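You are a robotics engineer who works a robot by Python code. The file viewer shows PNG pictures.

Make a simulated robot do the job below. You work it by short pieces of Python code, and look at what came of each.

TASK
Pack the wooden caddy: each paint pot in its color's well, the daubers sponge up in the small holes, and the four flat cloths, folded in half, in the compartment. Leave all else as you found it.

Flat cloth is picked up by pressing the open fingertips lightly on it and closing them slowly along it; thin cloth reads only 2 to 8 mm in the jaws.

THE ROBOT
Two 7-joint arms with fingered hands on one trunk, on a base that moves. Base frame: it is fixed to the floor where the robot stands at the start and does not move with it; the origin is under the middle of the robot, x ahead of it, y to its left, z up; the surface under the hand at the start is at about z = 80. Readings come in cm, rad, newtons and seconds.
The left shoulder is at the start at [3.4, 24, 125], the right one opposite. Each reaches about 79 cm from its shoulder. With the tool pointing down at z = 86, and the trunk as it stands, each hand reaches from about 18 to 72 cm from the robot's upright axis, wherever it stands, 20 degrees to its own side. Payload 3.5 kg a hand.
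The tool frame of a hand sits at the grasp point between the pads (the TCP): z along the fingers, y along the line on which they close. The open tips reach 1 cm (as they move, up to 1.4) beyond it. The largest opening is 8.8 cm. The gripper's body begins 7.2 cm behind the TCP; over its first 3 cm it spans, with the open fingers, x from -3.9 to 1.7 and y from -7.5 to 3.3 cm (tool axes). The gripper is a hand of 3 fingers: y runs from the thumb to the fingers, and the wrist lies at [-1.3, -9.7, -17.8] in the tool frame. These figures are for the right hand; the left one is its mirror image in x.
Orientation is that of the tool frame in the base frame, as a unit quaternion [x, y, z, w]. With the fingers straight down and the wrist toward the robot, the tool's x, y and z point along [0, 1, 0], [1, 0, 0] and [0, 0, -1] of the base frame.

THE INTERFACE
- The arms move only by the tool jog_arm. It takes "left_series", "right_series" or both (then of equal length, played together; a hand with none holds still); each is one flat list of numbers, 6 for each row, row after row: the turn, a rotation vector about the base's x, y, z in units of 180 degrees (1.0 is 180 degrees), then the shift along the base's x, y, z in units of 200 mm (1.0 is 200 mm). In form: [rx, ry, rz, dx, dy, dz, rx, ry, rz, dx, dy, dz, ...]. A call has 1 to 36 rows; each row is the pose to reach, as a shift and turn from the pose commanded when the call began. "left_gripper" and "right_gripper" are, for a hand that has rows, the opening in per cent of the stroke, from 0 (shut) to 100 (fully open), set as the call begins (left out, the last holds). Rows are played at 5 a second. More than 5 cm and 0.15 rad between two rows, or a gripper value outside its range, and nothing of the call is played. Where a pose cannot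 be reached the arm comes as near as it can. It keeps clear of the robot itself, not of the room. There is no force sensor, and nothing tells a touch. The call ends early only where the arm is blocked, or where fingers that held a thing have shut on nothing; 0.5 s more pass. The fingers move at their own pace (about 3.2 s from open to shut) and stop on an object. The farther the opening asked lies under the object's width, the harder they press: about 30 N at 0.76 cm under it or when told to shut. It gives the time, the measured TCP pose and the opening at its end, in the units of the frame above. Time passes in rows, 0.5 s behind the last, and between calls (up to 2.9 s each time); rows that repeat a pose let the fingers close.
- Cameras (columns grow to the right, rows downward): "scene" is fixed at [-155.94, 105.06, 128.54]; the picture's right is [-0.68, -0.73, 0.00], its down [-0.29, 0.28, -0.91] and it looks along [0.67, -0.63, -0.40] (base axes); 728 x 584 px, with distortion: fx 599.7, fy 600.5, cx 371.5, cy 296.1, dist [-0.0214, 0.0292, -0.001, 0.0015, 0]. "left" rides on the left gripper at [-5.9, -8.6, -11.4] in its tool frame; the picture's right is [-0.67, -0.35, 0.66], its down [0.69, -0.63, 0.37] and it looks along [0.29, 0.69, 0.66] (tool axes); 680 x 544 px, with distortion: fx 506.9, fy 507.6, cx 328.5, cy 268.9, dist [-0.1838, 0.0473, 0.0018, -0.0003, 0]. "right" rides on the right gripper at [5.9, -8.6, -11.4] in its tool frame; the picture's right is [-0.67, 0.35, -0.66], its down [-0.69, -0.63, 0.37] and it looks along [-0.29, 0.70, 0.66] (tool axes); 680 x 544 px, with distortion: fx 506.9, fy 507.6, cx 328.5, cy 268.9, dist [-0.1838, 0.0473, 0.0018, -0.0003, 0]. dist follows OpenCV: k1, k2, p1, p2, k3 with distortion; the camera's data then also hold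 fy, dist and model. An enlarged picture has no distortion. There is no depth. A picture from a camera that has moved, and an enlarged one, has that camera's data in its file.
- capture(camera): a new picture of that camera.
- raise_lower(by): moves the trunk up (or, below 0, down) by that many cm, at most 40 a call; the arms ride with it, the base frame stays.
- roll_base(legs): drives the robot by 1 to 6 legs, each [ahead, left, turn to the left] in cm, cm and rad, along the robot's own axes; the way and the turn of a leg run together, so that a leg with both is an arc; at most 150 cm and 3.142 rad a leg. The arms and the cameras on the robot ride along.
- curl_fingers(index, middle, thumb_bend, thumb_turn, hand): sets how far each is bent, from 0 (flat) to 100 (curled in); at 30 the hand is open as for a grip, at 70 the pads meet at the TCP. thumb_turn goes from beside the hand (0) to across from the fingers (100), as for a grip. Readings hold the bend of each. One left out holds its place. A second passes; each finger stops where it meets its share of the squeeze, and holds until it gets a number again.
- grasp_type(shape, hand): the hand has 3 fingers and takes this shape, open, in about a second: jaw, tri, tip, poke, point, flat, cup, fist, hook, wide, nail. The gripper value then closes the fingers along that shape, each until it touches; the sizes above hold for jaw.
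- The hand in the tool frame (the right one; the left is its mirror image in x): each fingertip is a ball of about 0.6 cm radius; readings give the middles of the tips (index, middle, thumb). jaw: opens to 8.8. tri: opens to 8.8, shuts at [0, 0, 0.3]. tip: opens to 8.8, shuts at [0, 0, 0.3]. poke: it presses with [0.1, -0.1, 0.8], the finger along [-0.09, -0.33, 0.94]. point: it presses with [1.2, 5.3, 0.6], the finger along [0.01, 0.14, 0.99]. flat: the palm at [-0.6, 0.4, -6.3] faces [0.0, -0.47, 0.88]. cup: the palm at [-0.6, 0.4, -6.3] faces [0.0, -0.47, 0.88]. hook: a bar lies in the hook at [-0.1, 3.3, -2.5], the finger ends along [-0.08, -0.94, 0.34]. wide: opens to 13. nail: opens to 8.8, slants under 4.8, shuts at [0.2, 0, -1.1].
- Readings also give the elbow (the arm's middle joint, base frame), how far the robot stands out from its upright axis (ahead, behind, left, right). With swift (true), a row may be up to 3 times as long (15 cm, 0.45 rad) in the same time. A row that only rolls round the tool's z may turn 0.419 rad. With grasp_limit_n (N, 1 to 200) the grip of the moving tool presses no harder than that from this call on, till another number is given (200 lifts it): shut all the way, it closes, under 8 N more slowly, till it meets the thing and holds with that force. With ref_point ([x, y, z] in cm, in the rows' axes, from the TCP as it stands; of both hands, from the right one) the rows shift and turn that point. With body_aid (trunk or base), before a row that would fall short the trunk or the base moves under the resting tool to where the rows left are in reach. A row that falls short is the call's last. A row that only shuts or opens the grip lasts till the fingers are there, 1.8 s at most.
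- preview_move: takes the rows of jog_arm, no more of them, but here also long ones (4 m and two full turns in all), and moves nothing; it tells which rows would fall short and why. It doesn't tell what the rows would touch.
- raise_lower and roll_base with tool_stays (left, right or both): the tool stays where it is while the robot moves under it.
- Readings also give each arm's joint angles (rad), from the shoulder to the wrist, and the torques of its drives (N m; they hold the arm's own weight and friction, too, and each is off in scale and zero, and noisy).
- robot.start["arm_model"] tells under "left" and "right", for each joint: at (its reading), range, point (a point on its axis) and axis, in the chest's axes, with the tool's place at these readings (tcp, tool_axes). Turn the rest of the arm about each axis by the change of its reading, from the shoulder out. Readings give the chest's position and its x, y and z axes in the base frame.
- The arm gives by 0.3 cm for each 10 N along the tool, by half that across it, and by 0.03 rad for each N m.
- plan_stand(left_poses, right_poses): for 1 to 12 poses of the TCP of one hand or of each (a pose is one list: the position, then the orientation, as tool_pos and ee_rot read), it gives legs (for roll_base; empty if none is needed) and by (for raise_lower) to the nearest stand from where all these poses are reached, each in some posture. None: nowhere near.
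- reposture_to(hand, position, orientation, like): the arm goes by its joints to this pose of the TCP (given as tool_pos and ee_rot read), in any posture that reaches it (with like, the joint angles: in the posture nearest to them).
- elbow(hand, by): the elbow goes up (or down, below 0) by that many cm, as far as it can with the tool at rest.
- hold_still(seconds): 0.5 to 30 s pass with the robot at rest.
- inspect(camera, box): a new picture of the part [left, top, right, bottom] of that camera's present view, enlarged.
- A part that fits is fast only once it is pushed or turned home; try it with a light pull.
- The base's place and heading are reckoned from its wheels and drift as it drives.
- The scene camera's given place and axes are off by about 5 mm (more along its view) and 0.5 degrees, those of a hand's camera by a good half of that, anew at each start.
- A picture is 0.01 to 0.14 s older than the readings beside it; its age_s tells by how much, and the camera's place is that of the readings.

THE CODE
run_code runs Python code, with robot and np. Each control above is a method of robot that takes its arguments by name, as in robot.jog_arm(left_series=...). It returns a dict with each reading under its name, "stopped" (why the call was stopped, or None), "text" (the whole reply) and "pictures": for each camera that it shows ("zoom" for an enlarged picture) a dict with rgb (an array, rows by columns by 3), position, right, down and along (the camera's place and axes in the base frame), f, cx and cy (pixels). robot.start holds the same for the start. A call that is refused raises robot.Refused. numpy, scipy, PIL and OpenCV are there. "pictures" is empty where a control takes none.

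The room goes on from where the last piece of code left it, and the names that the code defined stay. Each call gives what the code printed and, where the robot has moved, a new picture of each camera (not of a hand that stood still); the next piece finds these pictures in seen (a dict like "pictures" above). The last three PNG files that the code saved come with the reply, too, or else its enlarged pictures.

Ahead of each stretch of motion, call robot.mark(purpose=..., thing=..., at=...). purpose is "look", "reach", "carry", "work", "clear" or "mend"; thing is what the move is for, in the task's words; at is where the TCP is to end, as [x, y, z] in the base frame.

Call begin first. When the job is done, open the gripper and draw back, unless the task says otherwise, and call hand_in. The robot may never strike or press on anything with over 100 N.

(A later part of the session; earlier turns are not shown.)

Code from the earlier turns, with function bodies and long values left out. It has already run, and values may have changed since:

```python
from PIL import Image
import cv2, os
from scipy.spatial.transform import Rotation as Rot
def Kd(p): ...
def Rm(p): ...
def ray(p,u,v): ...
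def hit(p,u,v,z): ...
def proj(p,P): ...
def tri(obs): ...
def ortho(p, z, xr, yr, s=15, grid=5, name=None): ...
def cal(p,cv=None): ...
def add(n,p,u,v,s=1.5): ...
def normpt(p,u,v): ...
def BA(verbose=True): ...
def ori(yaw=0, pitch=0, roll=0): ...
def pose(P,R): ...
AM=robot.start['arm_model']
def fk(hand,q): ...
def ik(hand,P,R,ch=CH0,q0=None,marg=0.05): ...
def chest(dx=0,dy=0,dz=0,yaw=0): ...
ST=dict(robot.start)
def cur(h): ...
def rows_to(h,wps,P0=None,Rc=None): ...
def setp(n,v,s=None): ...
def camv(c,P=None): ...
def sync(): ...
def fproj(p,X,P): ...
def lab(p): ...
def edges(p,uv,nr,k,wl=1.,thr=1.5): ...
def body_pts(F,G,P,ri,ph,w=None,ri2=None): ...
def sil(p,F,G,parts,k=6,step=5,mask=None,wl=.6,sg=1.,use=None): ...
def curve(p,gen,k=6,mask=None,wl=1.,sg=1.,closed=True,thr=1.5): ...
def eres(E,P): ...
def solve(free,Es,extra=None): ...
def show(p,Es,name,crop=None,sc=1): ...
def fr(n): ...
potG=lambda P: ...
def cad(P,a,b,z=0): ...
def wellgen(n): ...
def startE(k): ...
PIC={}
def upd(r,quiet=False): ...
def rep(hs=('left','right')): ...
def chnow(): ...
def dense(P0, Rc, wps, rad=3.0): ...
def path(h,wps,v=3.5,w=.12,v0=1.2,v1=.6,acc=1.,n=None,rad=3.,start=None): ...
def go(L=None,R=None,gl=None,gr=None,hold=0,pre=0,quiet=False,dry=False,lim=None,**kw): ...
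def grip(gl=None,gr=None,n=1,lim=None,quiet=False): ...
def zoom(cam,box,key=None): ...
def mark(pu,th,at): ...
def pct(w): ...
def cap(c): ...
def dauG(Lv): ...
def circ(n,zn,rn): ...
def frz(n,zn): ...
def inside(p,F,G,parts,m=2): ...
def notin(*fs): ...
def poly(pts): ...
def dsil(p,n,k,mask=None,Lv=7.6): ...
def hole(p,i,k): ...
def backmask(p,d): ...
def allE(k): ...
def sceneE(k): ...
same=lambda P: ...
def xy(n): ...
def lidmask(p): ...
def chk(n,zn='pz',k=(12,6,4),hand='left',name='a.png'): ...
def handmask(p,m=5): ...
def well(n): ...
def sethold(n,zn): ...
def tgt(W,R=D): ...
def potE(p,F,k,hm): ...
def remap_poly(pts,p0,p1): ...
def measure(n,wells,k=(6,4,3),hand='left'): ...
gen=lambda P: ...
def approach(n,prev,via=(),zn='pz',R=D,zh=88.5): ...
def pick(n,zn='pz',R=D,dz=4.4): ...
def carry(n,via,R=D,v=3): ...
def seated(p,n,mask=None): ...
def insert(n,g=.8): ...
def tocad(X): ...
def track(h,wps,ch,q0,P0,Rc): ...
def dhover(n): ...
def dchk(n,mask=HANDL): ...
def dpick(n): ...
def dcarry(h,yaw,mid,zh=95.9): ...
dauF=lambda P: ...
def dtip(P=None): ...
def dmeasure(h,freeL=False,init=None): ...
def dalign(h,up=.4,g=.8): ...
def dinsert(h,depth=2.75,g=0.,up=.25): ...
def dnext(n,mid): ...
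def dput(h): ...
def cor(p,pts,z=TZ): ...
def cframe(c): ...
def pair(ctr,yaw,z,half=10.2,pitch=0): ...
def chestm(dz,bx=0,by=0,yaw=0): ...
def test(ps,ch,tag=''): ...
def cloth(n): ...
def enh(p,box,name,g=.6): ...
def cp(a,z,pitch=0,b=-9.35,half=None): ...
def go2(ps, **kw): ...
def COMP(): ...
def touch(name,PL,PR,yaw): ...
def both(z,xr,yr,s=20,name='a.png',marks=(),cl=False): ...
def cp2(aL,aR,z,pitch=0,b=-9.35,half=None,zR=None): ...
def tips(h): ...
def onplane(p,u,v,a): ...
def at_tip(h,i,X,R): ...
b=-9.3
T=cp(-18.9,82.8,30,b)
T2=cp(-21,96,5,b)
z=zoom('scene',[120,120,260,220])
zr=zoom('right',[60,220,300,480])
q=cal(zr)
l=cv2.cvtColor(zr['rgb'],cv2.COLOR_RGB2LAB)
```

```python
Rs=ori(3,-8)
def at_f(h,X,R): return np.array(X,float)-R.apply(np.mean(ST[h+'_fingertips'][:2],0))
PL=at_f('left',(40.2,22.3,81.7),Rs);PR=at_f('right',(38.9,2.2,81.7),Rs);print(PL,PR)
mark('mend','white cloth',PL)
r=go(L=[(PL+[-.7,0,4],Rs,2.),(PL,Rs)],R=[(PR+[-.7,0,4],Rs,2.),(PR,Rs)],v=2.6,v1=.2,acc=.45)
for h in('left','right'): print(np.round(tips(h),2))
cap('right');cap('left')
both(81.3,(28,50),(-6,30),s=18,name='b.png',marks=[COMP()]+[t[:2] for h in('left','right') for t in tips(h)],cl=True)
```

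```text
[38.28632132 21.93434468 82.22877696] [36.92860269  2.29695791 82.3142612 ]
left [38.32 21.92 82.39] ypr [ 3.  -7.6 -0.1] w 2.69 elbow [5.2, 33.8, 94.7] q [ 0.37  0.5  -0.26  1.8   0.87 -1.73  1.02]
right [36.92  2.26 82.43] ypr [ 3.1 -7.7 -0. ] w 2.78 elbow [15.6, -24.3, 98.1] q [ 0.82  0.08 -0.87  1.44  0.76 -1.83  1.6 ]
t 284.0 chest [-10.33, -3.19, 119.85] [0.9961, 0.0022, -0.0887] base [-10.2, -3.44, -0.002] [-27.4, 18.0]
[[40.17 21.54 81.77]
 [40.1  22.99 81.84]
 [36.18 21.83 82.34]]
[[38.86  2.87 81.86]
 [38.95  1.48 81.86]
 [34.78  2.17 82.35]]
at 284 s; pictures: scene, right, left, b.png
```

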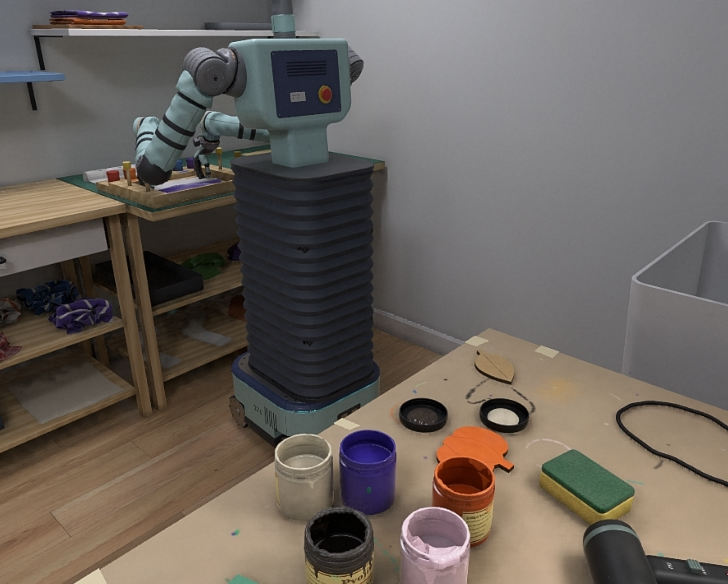

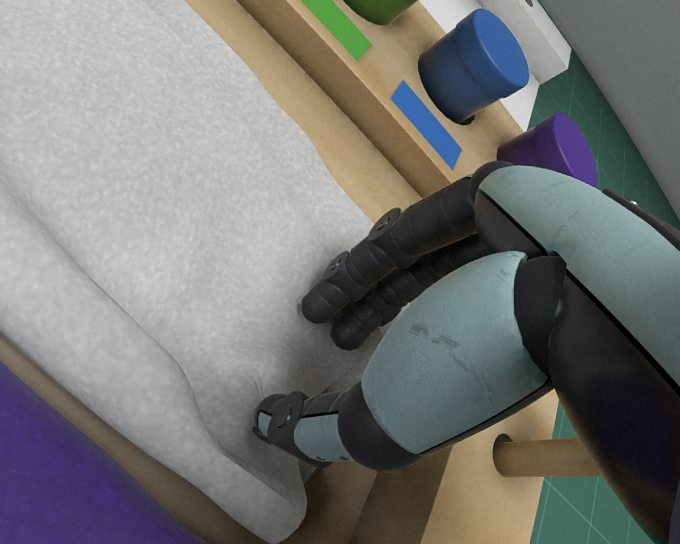

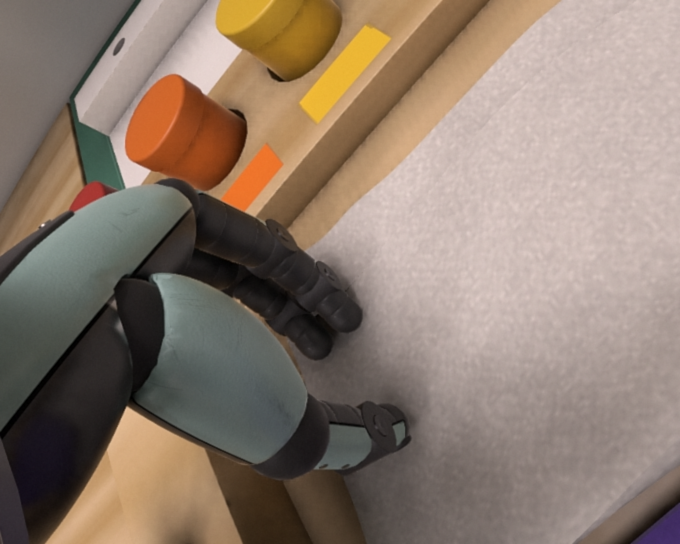

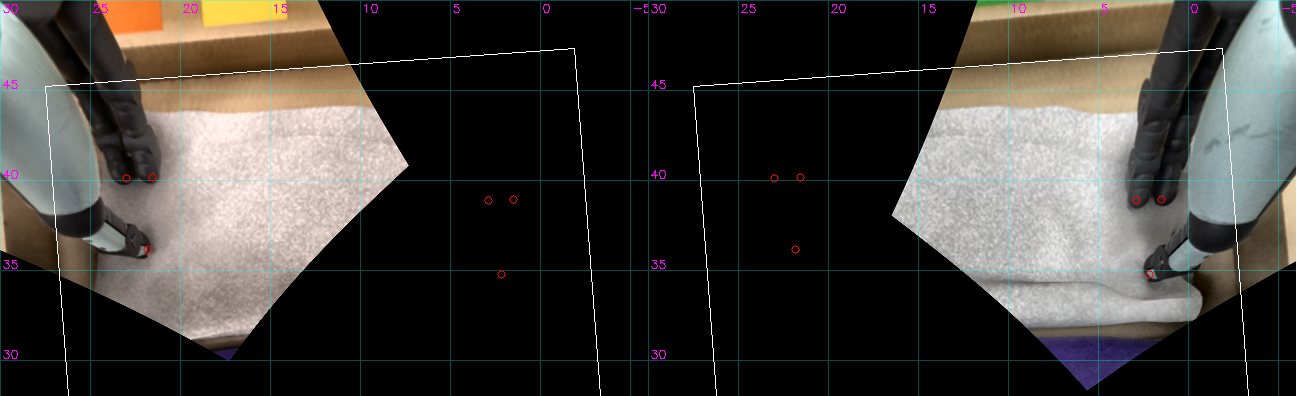

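```python
(PL,RL),(PR,RR)=cur('left'),cur('right')
PL2=PL+[2.2,0,0.03];PR2=PR+[3.4,-0.3,0.02]
mark('mend','white cloth',PL2)
r=go(L=[(PL2,RL)],R=[(PR2,RR)],v=.55,v0=.2,v1=.2,acc=.2)
cap('right');cap('left')
both(81.3,(28,50),(-6,30),s=18,name='b.png',marks=[COMP()]+[t[:2] for h in('left','right') for t in tips(h)],cl=True)
```

```text
left [40.43 21.87 82.44] ypr [ 3.  -7.7 -0. ] w 2.71 elbow [7.0, 33.2, 95.3] q [ 0.43  0.49 -0.26  1.71  0.87 -1.7   0.99]
right [40.28  1.95 82.42] ypr [ 3.1 -7.8  0. ] w 2.78 elbow [17.2, -23.7, 99.7] q [ 0.89  0.08 -0.85  1.3   0.76 -1.72  1.52]
t 286.0 chest [-10.36, -3.17, 119.84] [0.9961, 0.0022, -0.0886] base [-10.2, -3.44, -0.002] [-27.4, 18.0]
at 286 s; pictures: scene, right, left, b.png
```

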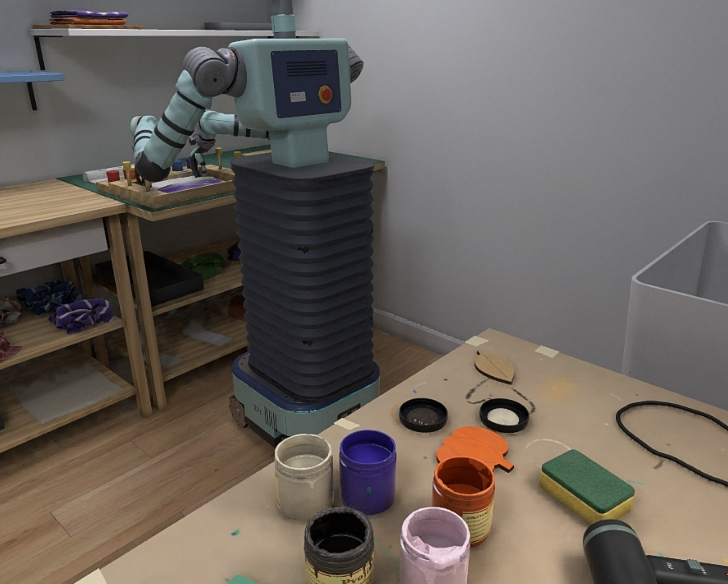

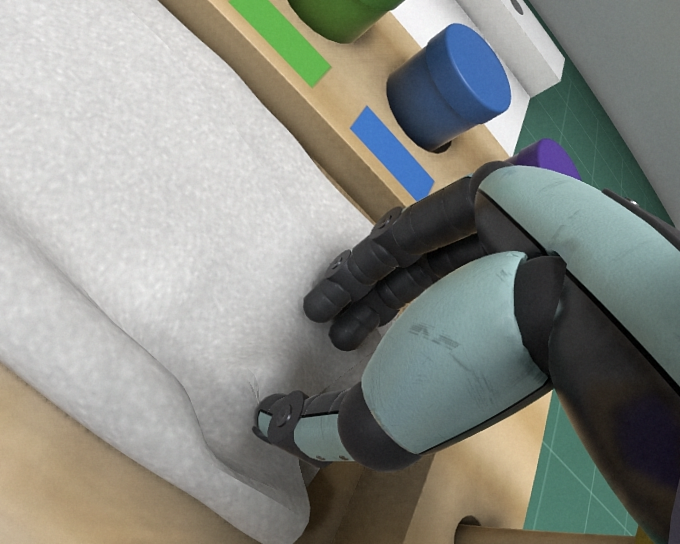

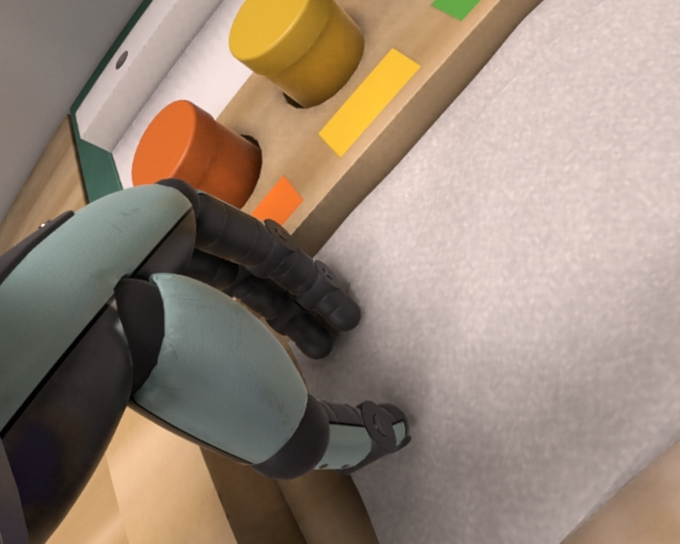

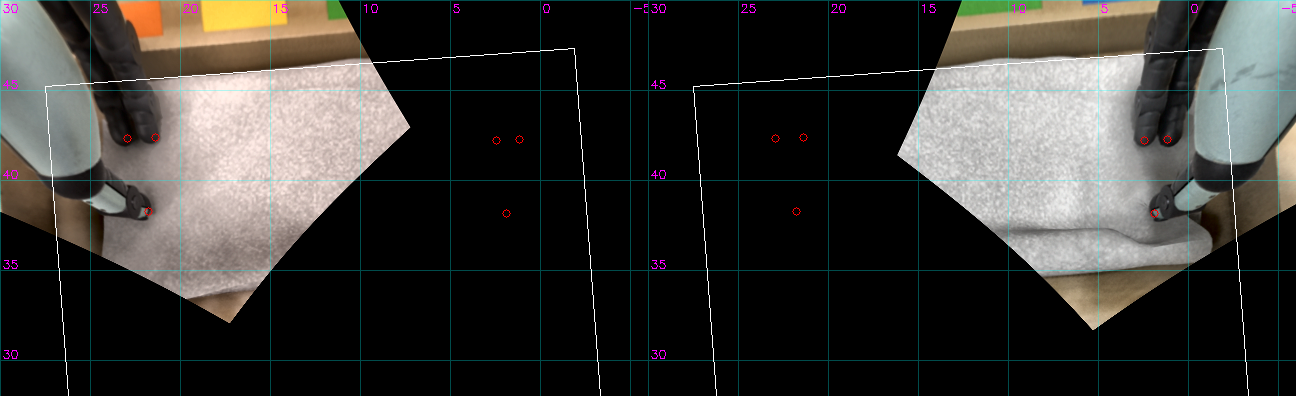

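```python
(PL,RL),(PR,RR)=cur('left'),cur('right')
R4=ori(4,0)
mark('clear','white cloth',(35,3,92))
r=go(L=[(PL+[-.3,0,2.5],RL,1.),(np.array([33,21.,96]),R4)],R=[(PR+[-.3,0,2.5],RR,1.),(np.array([34,3.,92]),R4)],v=2.6,v0=.5)
cap('right');cap('left')
both(81.3,(20,50),(-6,30),s=18,name='b.png',marks=[COMP()],cl=True)
zr=zoom('right',[80,200,340,460]);q=cal(zr)
l=cv2.cvtColor(zr['rgb'],cv2.COLOR_RGB2LAB);l[...,0]=cv2.createCLAHE(4.,(3,3)).apply(cv2.GaussianBlur(l[...,0],(0,0),1.5));q['rgb']=cv2.cvtColor(l,cv2.COLOR_LAB2RGB)
Image.fromarray(q['rgb']).save('a.png')
ortho(q,81.3,(30,50),(-4,16),s=35,name='c.png');
```

```text
left [33.07 21.11 95.81] ypr [ 3.9 -0.2  0.1] w 2.72 elbow [5.5, 34.5, 95.2] q [ 0.38  0.52 -0.12  2.29  1.21 -2.33  1.41]
right [34.1   2.97 91.83] ypr [ 4.1  0.1 -0.1] w 2.69 elbow [17.4, -25.1, 99.8] q [ 0.9   0.13 -0.91  1.77  0.94 -2.21  1.9 ]
t 288.1 chest [-10.21, -3.14, 119.81] [0.9959, 0.0021, -0.0901] base [-10.2, -3.44, -0.002] [-27.4, 18.0]
at 288 s; pictures: scene, right, left, b.png, a.png, c.png
```

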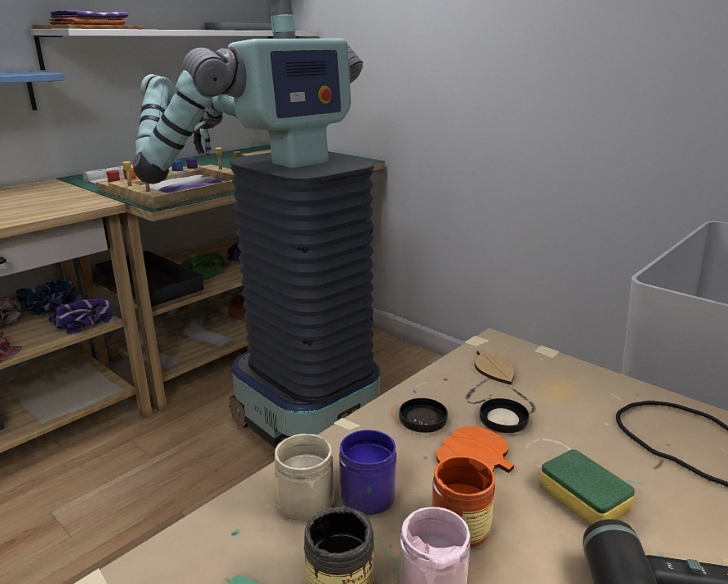

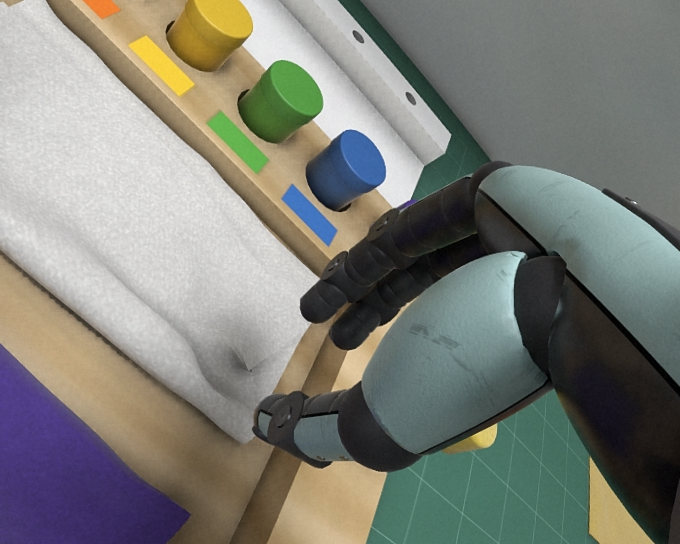

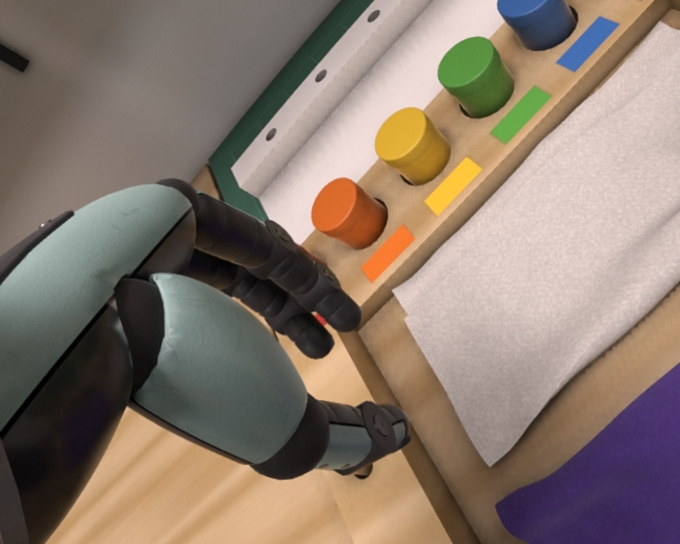

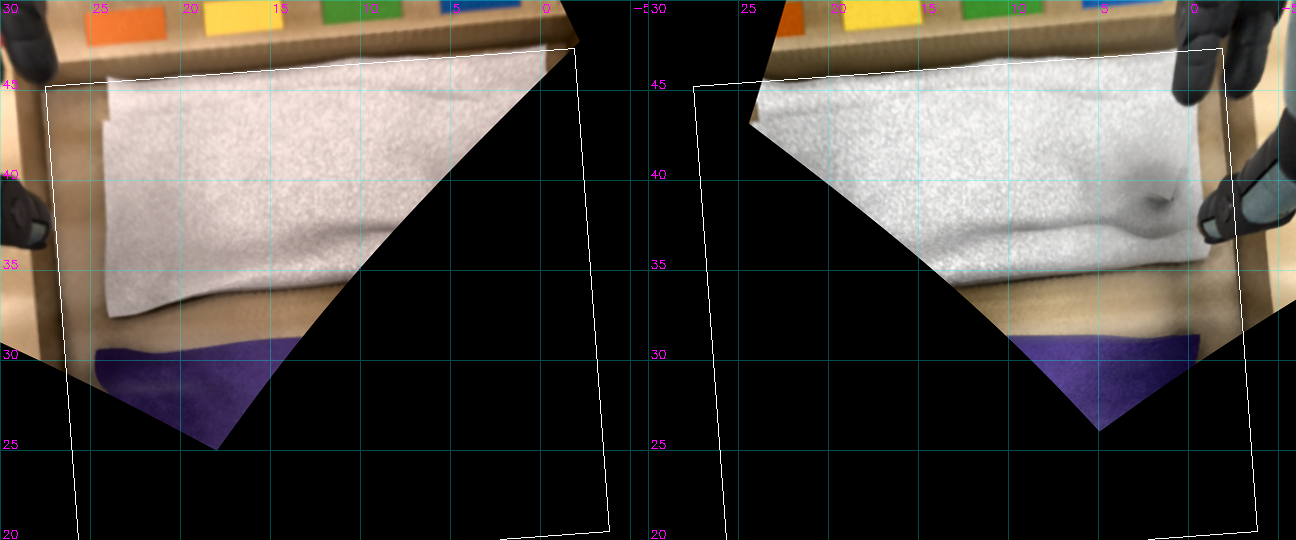

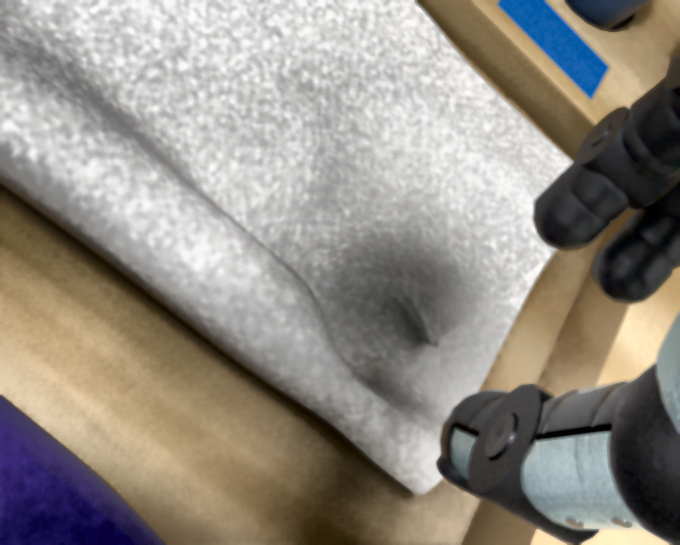

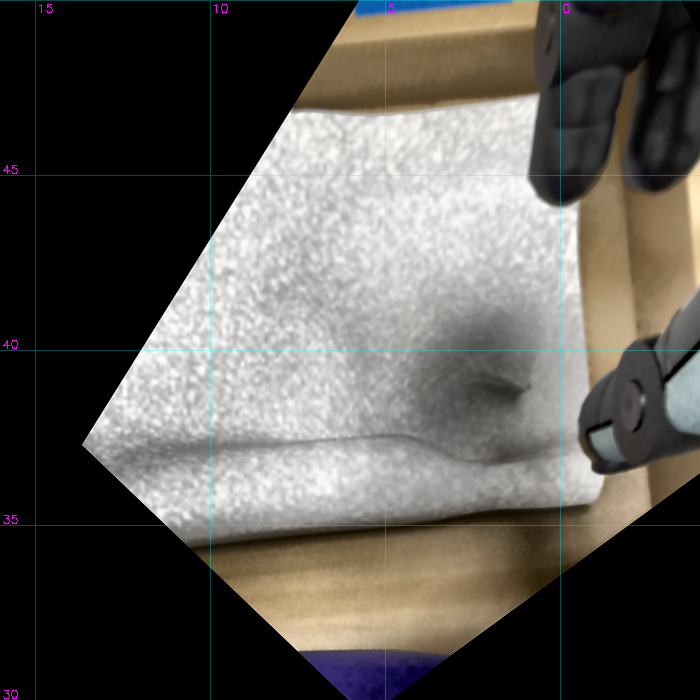

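```python
zl=zoom('left',[540,0,680,130]);q=cal(zl)
l=cv2.cvtColor(zl['rgb'],cv2.COLOR_RGB2LAB);l[...,0]=cv2.createCLAHE(4.,(3,3)).apply(cv2.GaussianBlur(l[...,0],(0,0),1.));q['rgb']=cv2.cvtColor(l,cv2.COLOR_LAB2RGB)
Image.fromarray(q['rgb']).save('a.png')
ortho(q,81.3,(38,50),(-4,14),s=40,name='b.png')
enh('right',[220,220,340,380],'c.png');
```

```text
at 288 s; pictures: a.png, b.png, c.png
```

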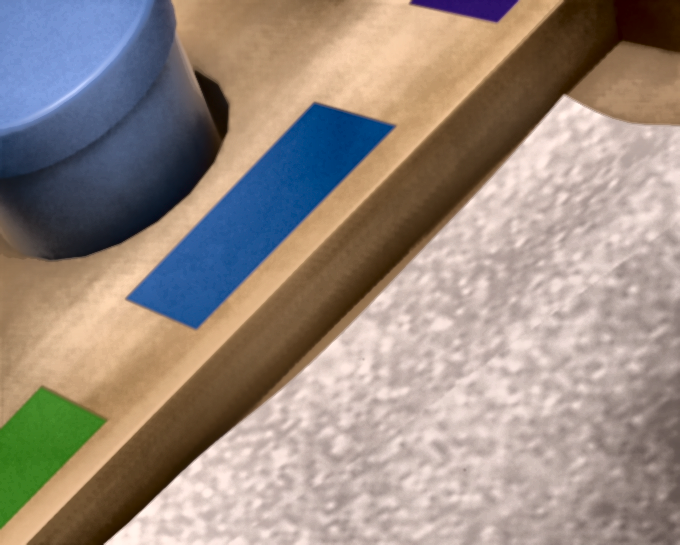

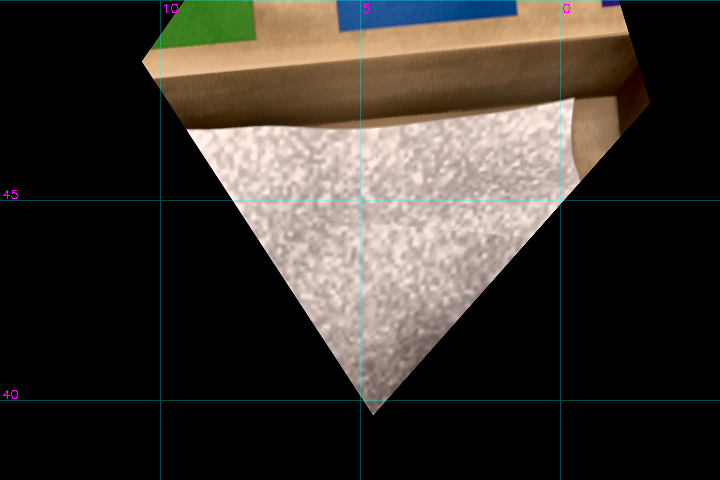

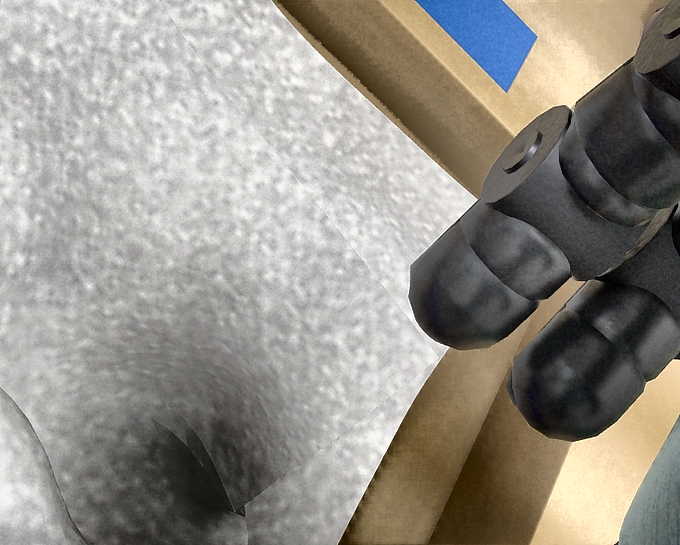

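```python
print(ST['stands out'],AM['right']['range'])
OC=np.array([(24.6,-41.1),(26.4,-66.3),(51.2,-64.6),(49.4,-39.9)]);YC=np.array([(52.8,-38.9),(54.5,-63.3),(79.6,-62.6),(78.1,-37.7)])
qL=np.array(ST['left_joint angles']);qR=np.array(ST['right_joint angles'])
qRm=np.array([0.45,0.55,-0.3,1.7,0.85,-1.7,1.0]); qLx=qR.copy()
def elb_range(h,P,R,ch,q0):
    out=[]
    for d in(-.6,-.3,0,.3,.6):
        q=q0.copy();q[1]+=d;q[2]-=d
        q,e,pts=ik(h,P,R,ch,q)
        out.append((round(e,1),pts[3].round(0).tolist()))
    return out
oc,oy=cframe(OC);print(oc,oy)
for st in [(-5,-8,-24,-.26),(-5,-8,-26,-.15),(-5,-7,-27,0),(-5,-10,-22,-.3),(-5,-12,-24,-.3)]:
    ch=chestm(*st);ps=pair(oc,oy,81,9.6)
    print(st)
    for h,(P,R),q0 in zip(('left','right'),ps,(qLx,qRm)):
        q,e,pts=ik(h,P,R,ch,q0);print(' ',h,round(e,2),q.round(2),'sh',pts[1].round(0),'elb',pts[3].round(0),'wr',pts[5].round(0),'d',np.linalg.norm(pts[5]-pts[1]).round(1))
```

```text
[49.0, 26.0, 45.0, 30.0] [[-1.15192, 2.96706], [-0.40143, 2.56563], [-2.56563, 2.56563], [0.03491, 2.51327], [-2.86234, 2.86234], [-2.86234, 2.86234], [-3.00197, 3.00197]]
[ 37.9   -52.975] 0.06521038361359169
(-5, -8, -24, -0.26)
  left 0.0 [ 0.94 -0.01 -1.03  1.21  0.68 -1.91  2.13] sh [  3.  -3. 120.] elb [ 22. -15. 100.] wr [ 28. -43.  99.] d 51.6
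  right 0.0 [ 0.49  0.57 -0.31  1.51  0.98 -1.25  0.4 ] sh [-10. -49. 120.] elb [  0. -66.  97.] wr [ 29. -64.  99.] d 46.7
(-5, -8, -26, -0.15)
  left 0.0 [ 0.97 -0.06 -1.08  1.18  0.67 -1.84  2.06] sh [  1.  -4. 120.] elb [ 21. -15. 101.] wr [ 28. -43.  99.] d 52.0
  right 0.0 [ 0.36  0.65 -0.26  1.65  0.95 -1.27  0.52] sh [ -7. -51. 120.] elb [  1. -69.  97.] wr [ 29. -64.  99.] d 44.0
(-5, -7, -27, 0)
  left 0.0 [ 1.01 -0.18 -1.14  1.08  0.65 -1.74  1.99] sh [ -2.  -4. 120.] elb [ 19. -15. 102.] wr [ 28. -43.  99.] d 53.4
  right 0.0 [ 0.12  0.73 -0.12  1.83  0.93 -1.27  0.62] sh [ -3. -51. 120.] elb [  1. -71.  97.] wr [ 29. -64.  99.] d 40.4
(-5, -10, -22, -0.3)
  left 0.0 [ 1.   -0.02 -1.01  1.08  0.68 -1.82  2.1 ] sh [  2.  -1. 120.] elb [ 22. -15. 102.] wr [ 28. -43.  99.] d 53.3
  right 0.0 [ 0.61  0.52 -0.32  1.33  1.   -1.21  0.28] sh [-13. -47. 120.] elb [  0. -63.  98.] wr [ 29. -64.  99.] d 49.8
(-5, -12, -24, -0.3)
  left 0.0 [ 0.99  0.04 -1.    1.13  0.69 -1.8   2.06] sh [  0.  -3. 120.] elb [ 21. -15. 101.] wr [ 28. -43.  99.] d 52.7
  right 0.0 [ 0.66  0.48 -0.35  1.27  0.96 -1.2   0.31] sh [-14. -49. 120.] elb [  0. -64.  98.] wr [ 29. -64.  99.] d 50.8
at 288 s; pictures: none, as the robot has not moved
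```

```python
def carry_rel(P,R,new,old=None):
    # pose that, ridden from base 'old' to base 'new', ends at (P,R)
    old=ST['robot x, y, heading'] if old is None else old
    Rz=Rot.from_euler('z',old[2]-new[2]);return Rz.apply(np.array(P)-[new[0],new[1],0])+[old[0],old[1],0],Rz*R
def leg_to(new):
    o=ST['robot x, y, heading'];dth=new[2]-o[2];d=Rot.from_euler('z',-o[2]).apply([new[0]-o[0],new[1]-o[1],0])[:2]
    if abs(dth)>1e-4:
        A=np.array([[np.sin(dth),-(1-np.cos(dth))],[1-np.cos(dth),np.sin(dth)]])/dth;d=np.linalg.solve(A,d)
    return [float(d[0]),float(d[1]),float(dth)]
SO=(-9.5,-22.5,-.28)
ps=pair(oc+[-2.5,0],oy,97,9.6)
TL,TR=[carry_rel(P,R,SO) for P,R in ps];print(TL[0],TR[0],leg_to(SO))
mark('reach','orange cloth',ps[0][0])
PR,RR=cur('right');PL,RL=cur('left')
r=go(L=[(PL+[2,-5,2],RL,2.),TL],R=[(np.array([35,1.5,98.]),RR,2.5),TR],v=4,gl=pct(3.3),gr=pct(3.3))
print(ST['stands out'])
e=np.array(ST['right_elbow']);o=ST['robot x, y, heading'];print('elbow after roll',Rot.from_euler('z',SO[2]-o[2]).apply(e-[o[0],o[1],0])+[SO[0],SO[1],0])
```

```text
[ 38.10894992 -11.38278849  97.        ] [ 44.56997979 -29.46302889  97.        ] [3.3824988119691204, -18.833061514425836, -0.278]
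left [ 38.11 -11.48  97.01] ypr [19.4  0.1 -0.1] w 3.32 elbow [22.2, 13.9, 108.3] q [ 1.24  0.07 -0.97  1.47  1.34 -2.49  2.54]
right [ 44.54 -29.43  97.06] ypr [19.4  0.   0.2] w 3.0 elbow [12.1, -47.7, 106.1] q [ 0.69  0.89 -0.36  1.78  1.38 -1.57  0.75]
t 291.6 chest [-10.16, -3.43, 119.92] [0.996, 0.0023, -0.0898] base [-10.2, -3.44, -0.002] [-27.4, 18.0]
[60.0, 26.0, 31.0, 52.0]
elbow after roll [ -0.20258511 -71.18054721 106.1       ]
at 292 s; pictures: scene, right, left
```

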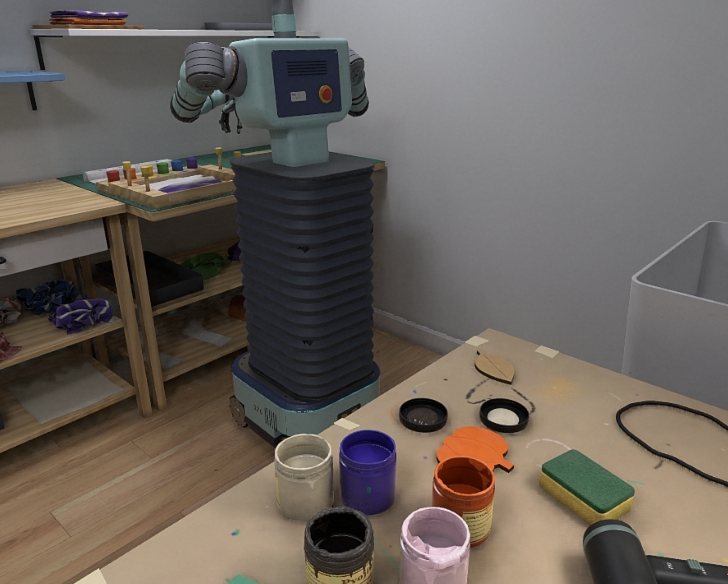

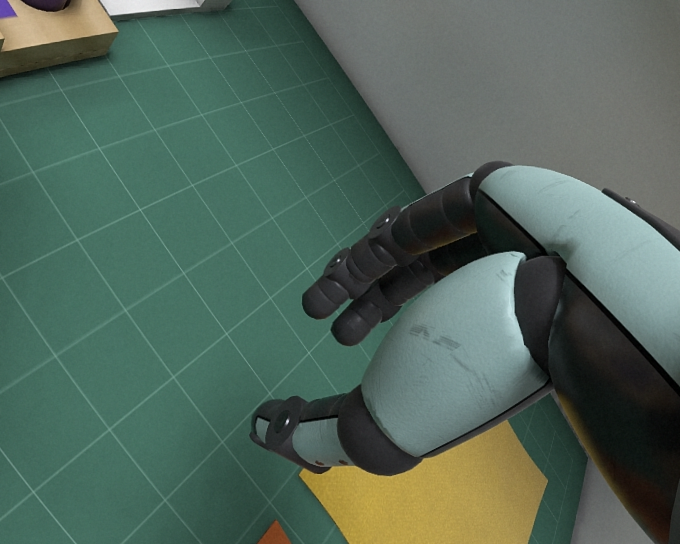

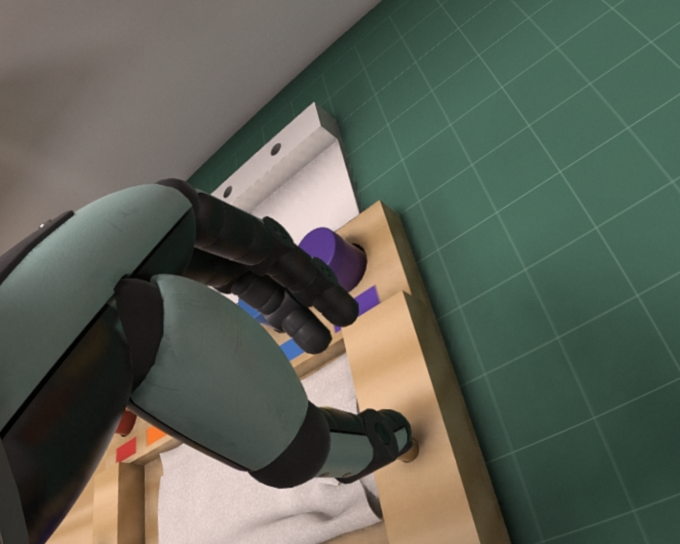

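```python
mark('reach','orange cloth',ps[0][0])
upd(robot.elbow(hand='right',by=-7.5))
print(ST['stands out'])
SO=(-9.,-20.5,-.27)
e=np.array(ST['right_elbow']);o=ST['robot x, y, heading'];print('elbow after roll',Rot.from_euler('z',SO[2]-o[2]).apply(e-[o[0],o[1],0])+[SO[0],SO[1],0])
```

```text
left [ 38.1  -11.5   97.01] ypr [19.5 -0.   0. ] w 3.32 elbow [22.2, 13.9, 108.2] q [ 1.24  0.07 -0.97  1.47  1.35 -2.5   2.54]
right [ 44.52 -29.39  96.97] ypr [19.4  0.   0.2] w 3.01 elbow [12.6, -39.2, 98.6] q [ 0.62  0.49  0.03  1.78  1.26 -1.98  0.62]
t 292.8 chest [-10.13, -3.41, 119.82] [0.9959, 0.0023, -0.0906] base [-10.2, -3.44, -0.002] [-27.4, 18.0]
[60.0, 26.0, 31.0, 43.0]
elbow after roll [  3.51672718 -61.02097161  98.6       ]
at 293 s; pictures: scene
```

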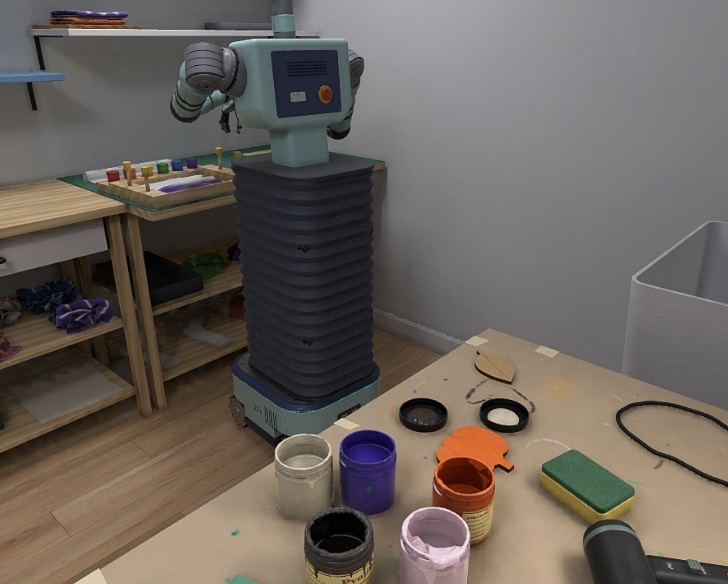

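```python
SO=(-9.,-21.5,-.27)
mark('reach','orange cloth',ps[0][0])
upd(robot.roll_base(legs=[leg_to(SO)]))
cap('left');cap('right')
both(80.1,(20,85),(-78,-32),s=11,name='b.png',marks=[OC,YC])
```

```text
left [ 35.34 -42.32  96.98] ypr [ 4.2 -0.   0. ] w 3.32 elbow [26.7, -13.6, 108.2] q [ 1.24  0.07 -0.97  1.47  1.35 -2.5   2.54]
right [ 36.8  -61.34  96.96] ypr [4.1 0.  0.2] w 3.01 elbow [3.4, -62.4, 98.6] q [ 0.62  0.49  0.03  1.78  1.26 -1.98  0.63]
t 294.9 chest [-9.1, -21.86, 119.82] [0.9613, -0.2602, -0.0908] base [-8.85, -21.71, -0.271] [-27.4, 18.1]
at 295 s; pictures: scene, right, left, b.png
```

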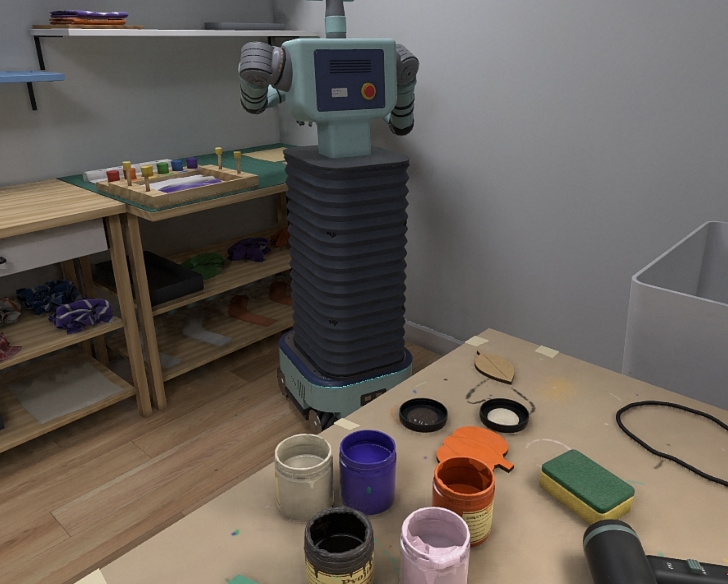

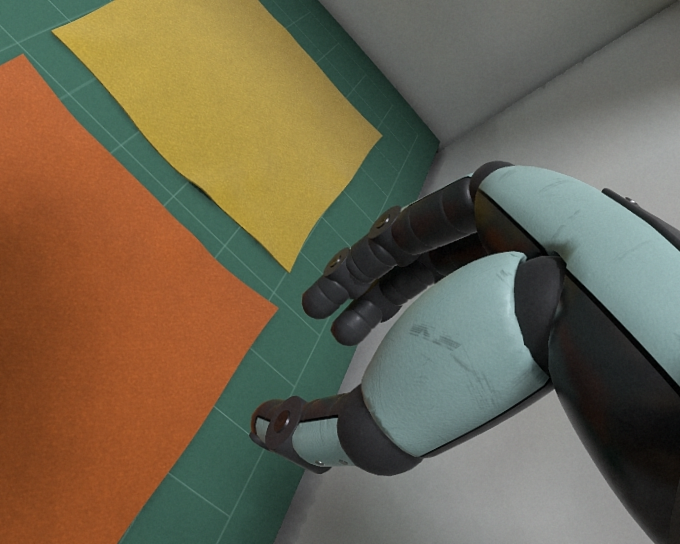

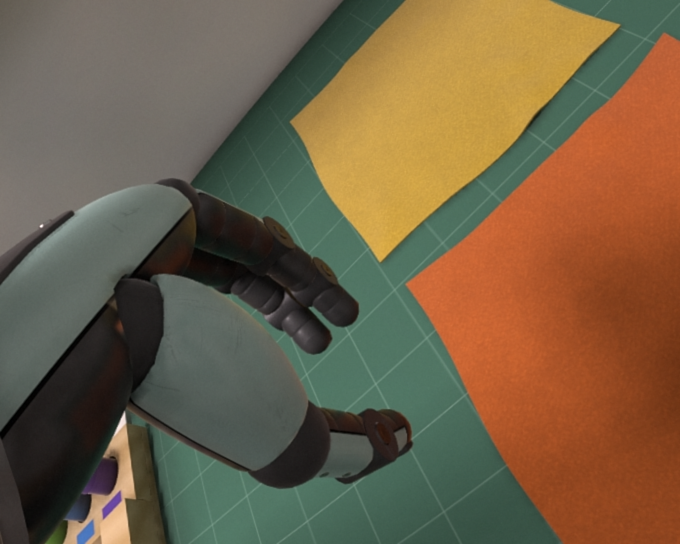

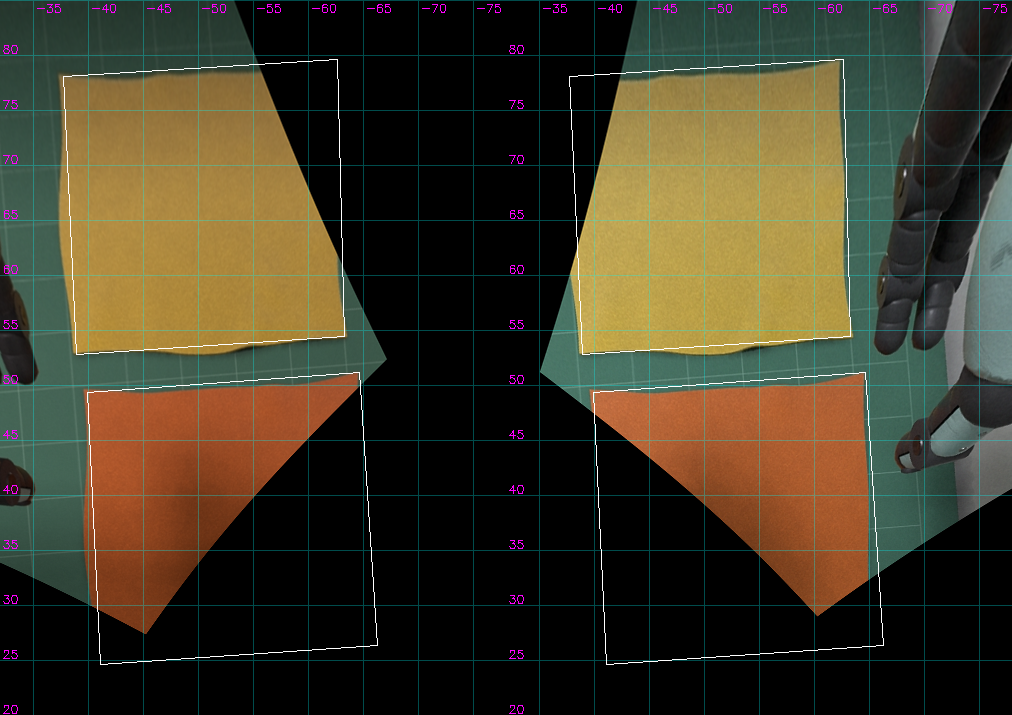

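```python
def at_mid(h,X,R):
    t=np.array(ST[h+'_fingertips']);m=(t[:2].mean(0)+t[2])/2;m[2]=0;m[0]=0
    return np.array(X,float)-R.apply(m)
Ro=ori(3.8,0.4)
ML,MR=np.array([37.05,-42.5,80.87]),np.array([38.3,-62.1,80.87])
PL,PR=at_mid('left',ML,Ro),at_mid('right',MR,Ro);print(PL,PR,ST['left_fingertips'],ST['right_fingertips'])
mark('reach','orange cloth',PL)
r=go(L=[(PL+[-.5,0,8],Ro)],R=[(PR+[-.5,0,8],Ro)],v=3,v1=1.)
cap('left');cap('right')
both(80.1,(22,56),(-70,-34),s=18,name='b.png',marks=[OC,ML[:2],MR[:2]])
```

```text
[ 37.09240553 -42.49718343  80.8702967 ] [ 38.36485551 -62.0956923   80.87045378] [[-0.51, 2.18, 0.37], [0.92, 2.21, 0.25], [0.03, -2.28, 0.14]] [[0.53, 2.19, 0.37], [-0.98, 2.21, 0.32], [-0.02, -2.33, 0.25]]
left [ 36.57 -42.47  88.82] ypr [ 3.7  0.2 -0.1] w 3.32 elbow [25.7, -12.9, 105.9] q [ 1.17  0.07 -1.11  1.33  1.07 -2.12  2.35]
right [ 37.86 -62.08  88.85] ypr [ 3.6  0.2 -0.1] w 3.01 elbow [1.4, -60.8, 96.4] q [ 0.53  0.44 -0.01  1.63  1.06 -1.66  0.39]
t 296.2 chest [-9.09, -21.78, 119.82] [0.9613, -0.2602, -0.0907] base [-8.85, -21.69, -0.271] [-27.4, 18.1]
at 296 s; pictures: scene, right, left, b.png
```

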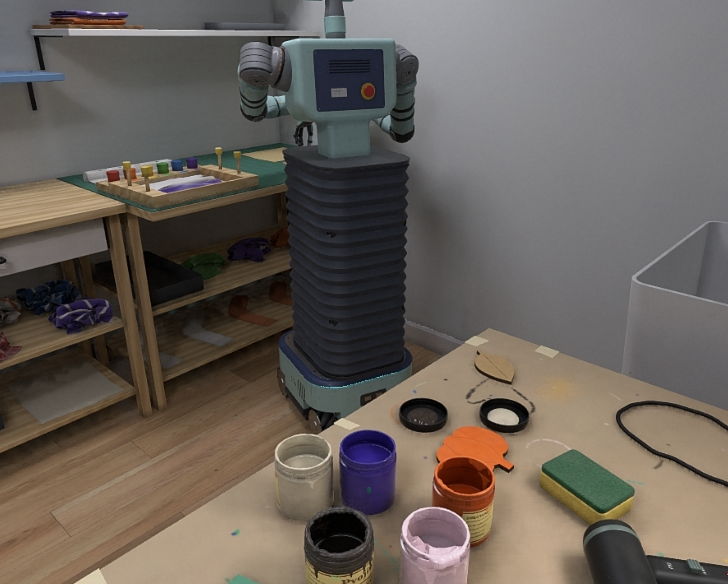

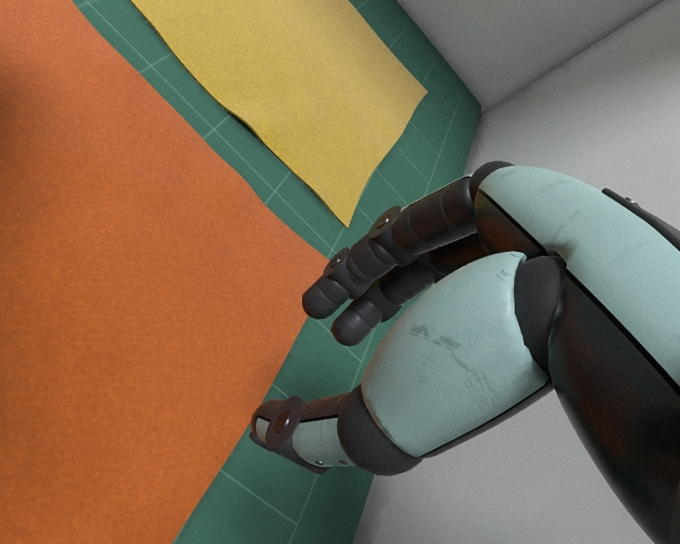

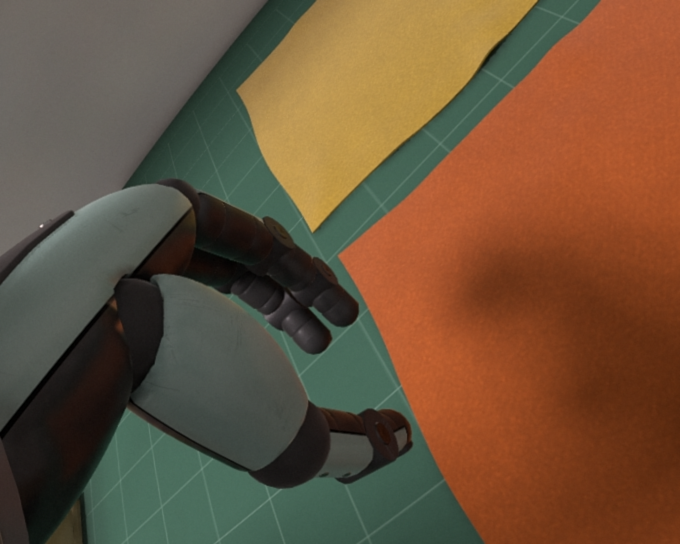

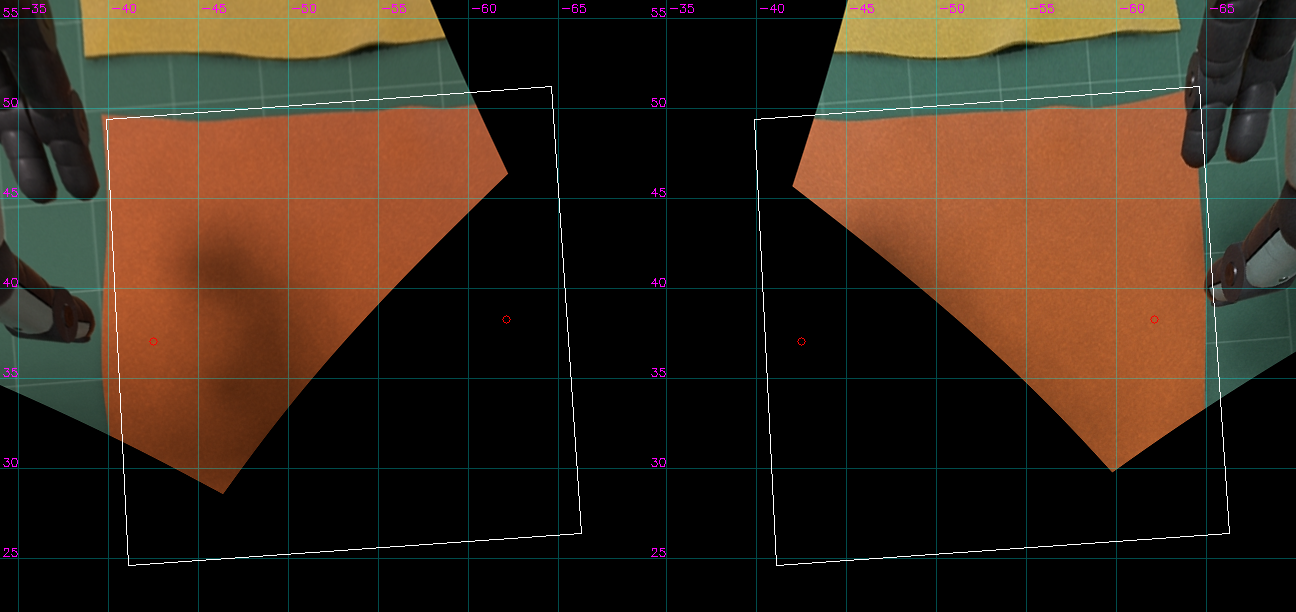

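```python
mark('reach','orange cloth',PL)
r=go(L=[(PL,Ro)],R=[(PR,Ro)],v=2,v1=.2,acc=.4)
for h in('left','right'): print(np.round(tips(h),2),ST[h+'_bend'])
cap('left');cap('right');B0={h:dict(PIC[h]) for h in('left','right')}
mark('work','orange cloth',PL)
for h in('left','right'):
    upd(robot.curl_fingers(index=69,middle=69,hand=h),True);print(h,cur(h)[0],ST[h+'_fingertips'],np.round(tips(h),2))
cap('left');cap('right')
both(80.1,(26,56),(-70,-34),s=18,name='b.png',marks=[OC,ML[:2],MR[:2]])
```

```text
left [ 37.04 -42.44  81.06] ypr [3.7 0.6 0.2] w 3.35 elbow [24.2, -13.7, 104.4] q [ 1.13  0.01 -1.25  1.12  0.9  -1.81  2.26]
right [ 38.31 -62.04  81.09] ypr [ 4.   0.6 -0. ] w 3.05 elbow [0.3, -59.4, 95.1] q [ 0.48  0.4  -0.06  1.44  0.93 -1.36  0.19]
t 298.1 chest [-9.22, -21.7, 119.88] [0.9614, -0.2603, -0.089] base [-8.85, -21.69, -0.271] [-27.4, 18.1]
[[ 39.25 -42.81  80.71]
 [ 39.19 -41.38  80.84]
 [ 34.76 -42.56  80.9 ]] [55.0, 56.0, 54.0, 100.0]
[[ 40.46 -61.36  80.74]
 [ 40.59 -62.86  80.8 ]
 [ 35.99 -62.22  80.81]] [55.0, 55.0, 56.0, 100.0]
left [ 37.24 -42.4   81.14] [[-0.55, 0.77, 0.32], [0.9, 1.14, 0.38], [0.03, -2.28, 0.14]] [[ 38.05 -42.9   80.83]
 [ 38.33 -41.43  80.78]
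 [ 34.97 -42.52  80.96]]
right [ 38.44 -62.01  81.11] [[0.51, 0.73, 0.27], [-0.96, 1.03, 0.44], [0.14, -2.24, 0.23]] [[ 39.14 -61.45  80.85]
 [ 39.54 -62.89  80.69]
 [ 36.2  -62.03  80.85]]
at 300 s; pictures: scene, right, left, b.png
```

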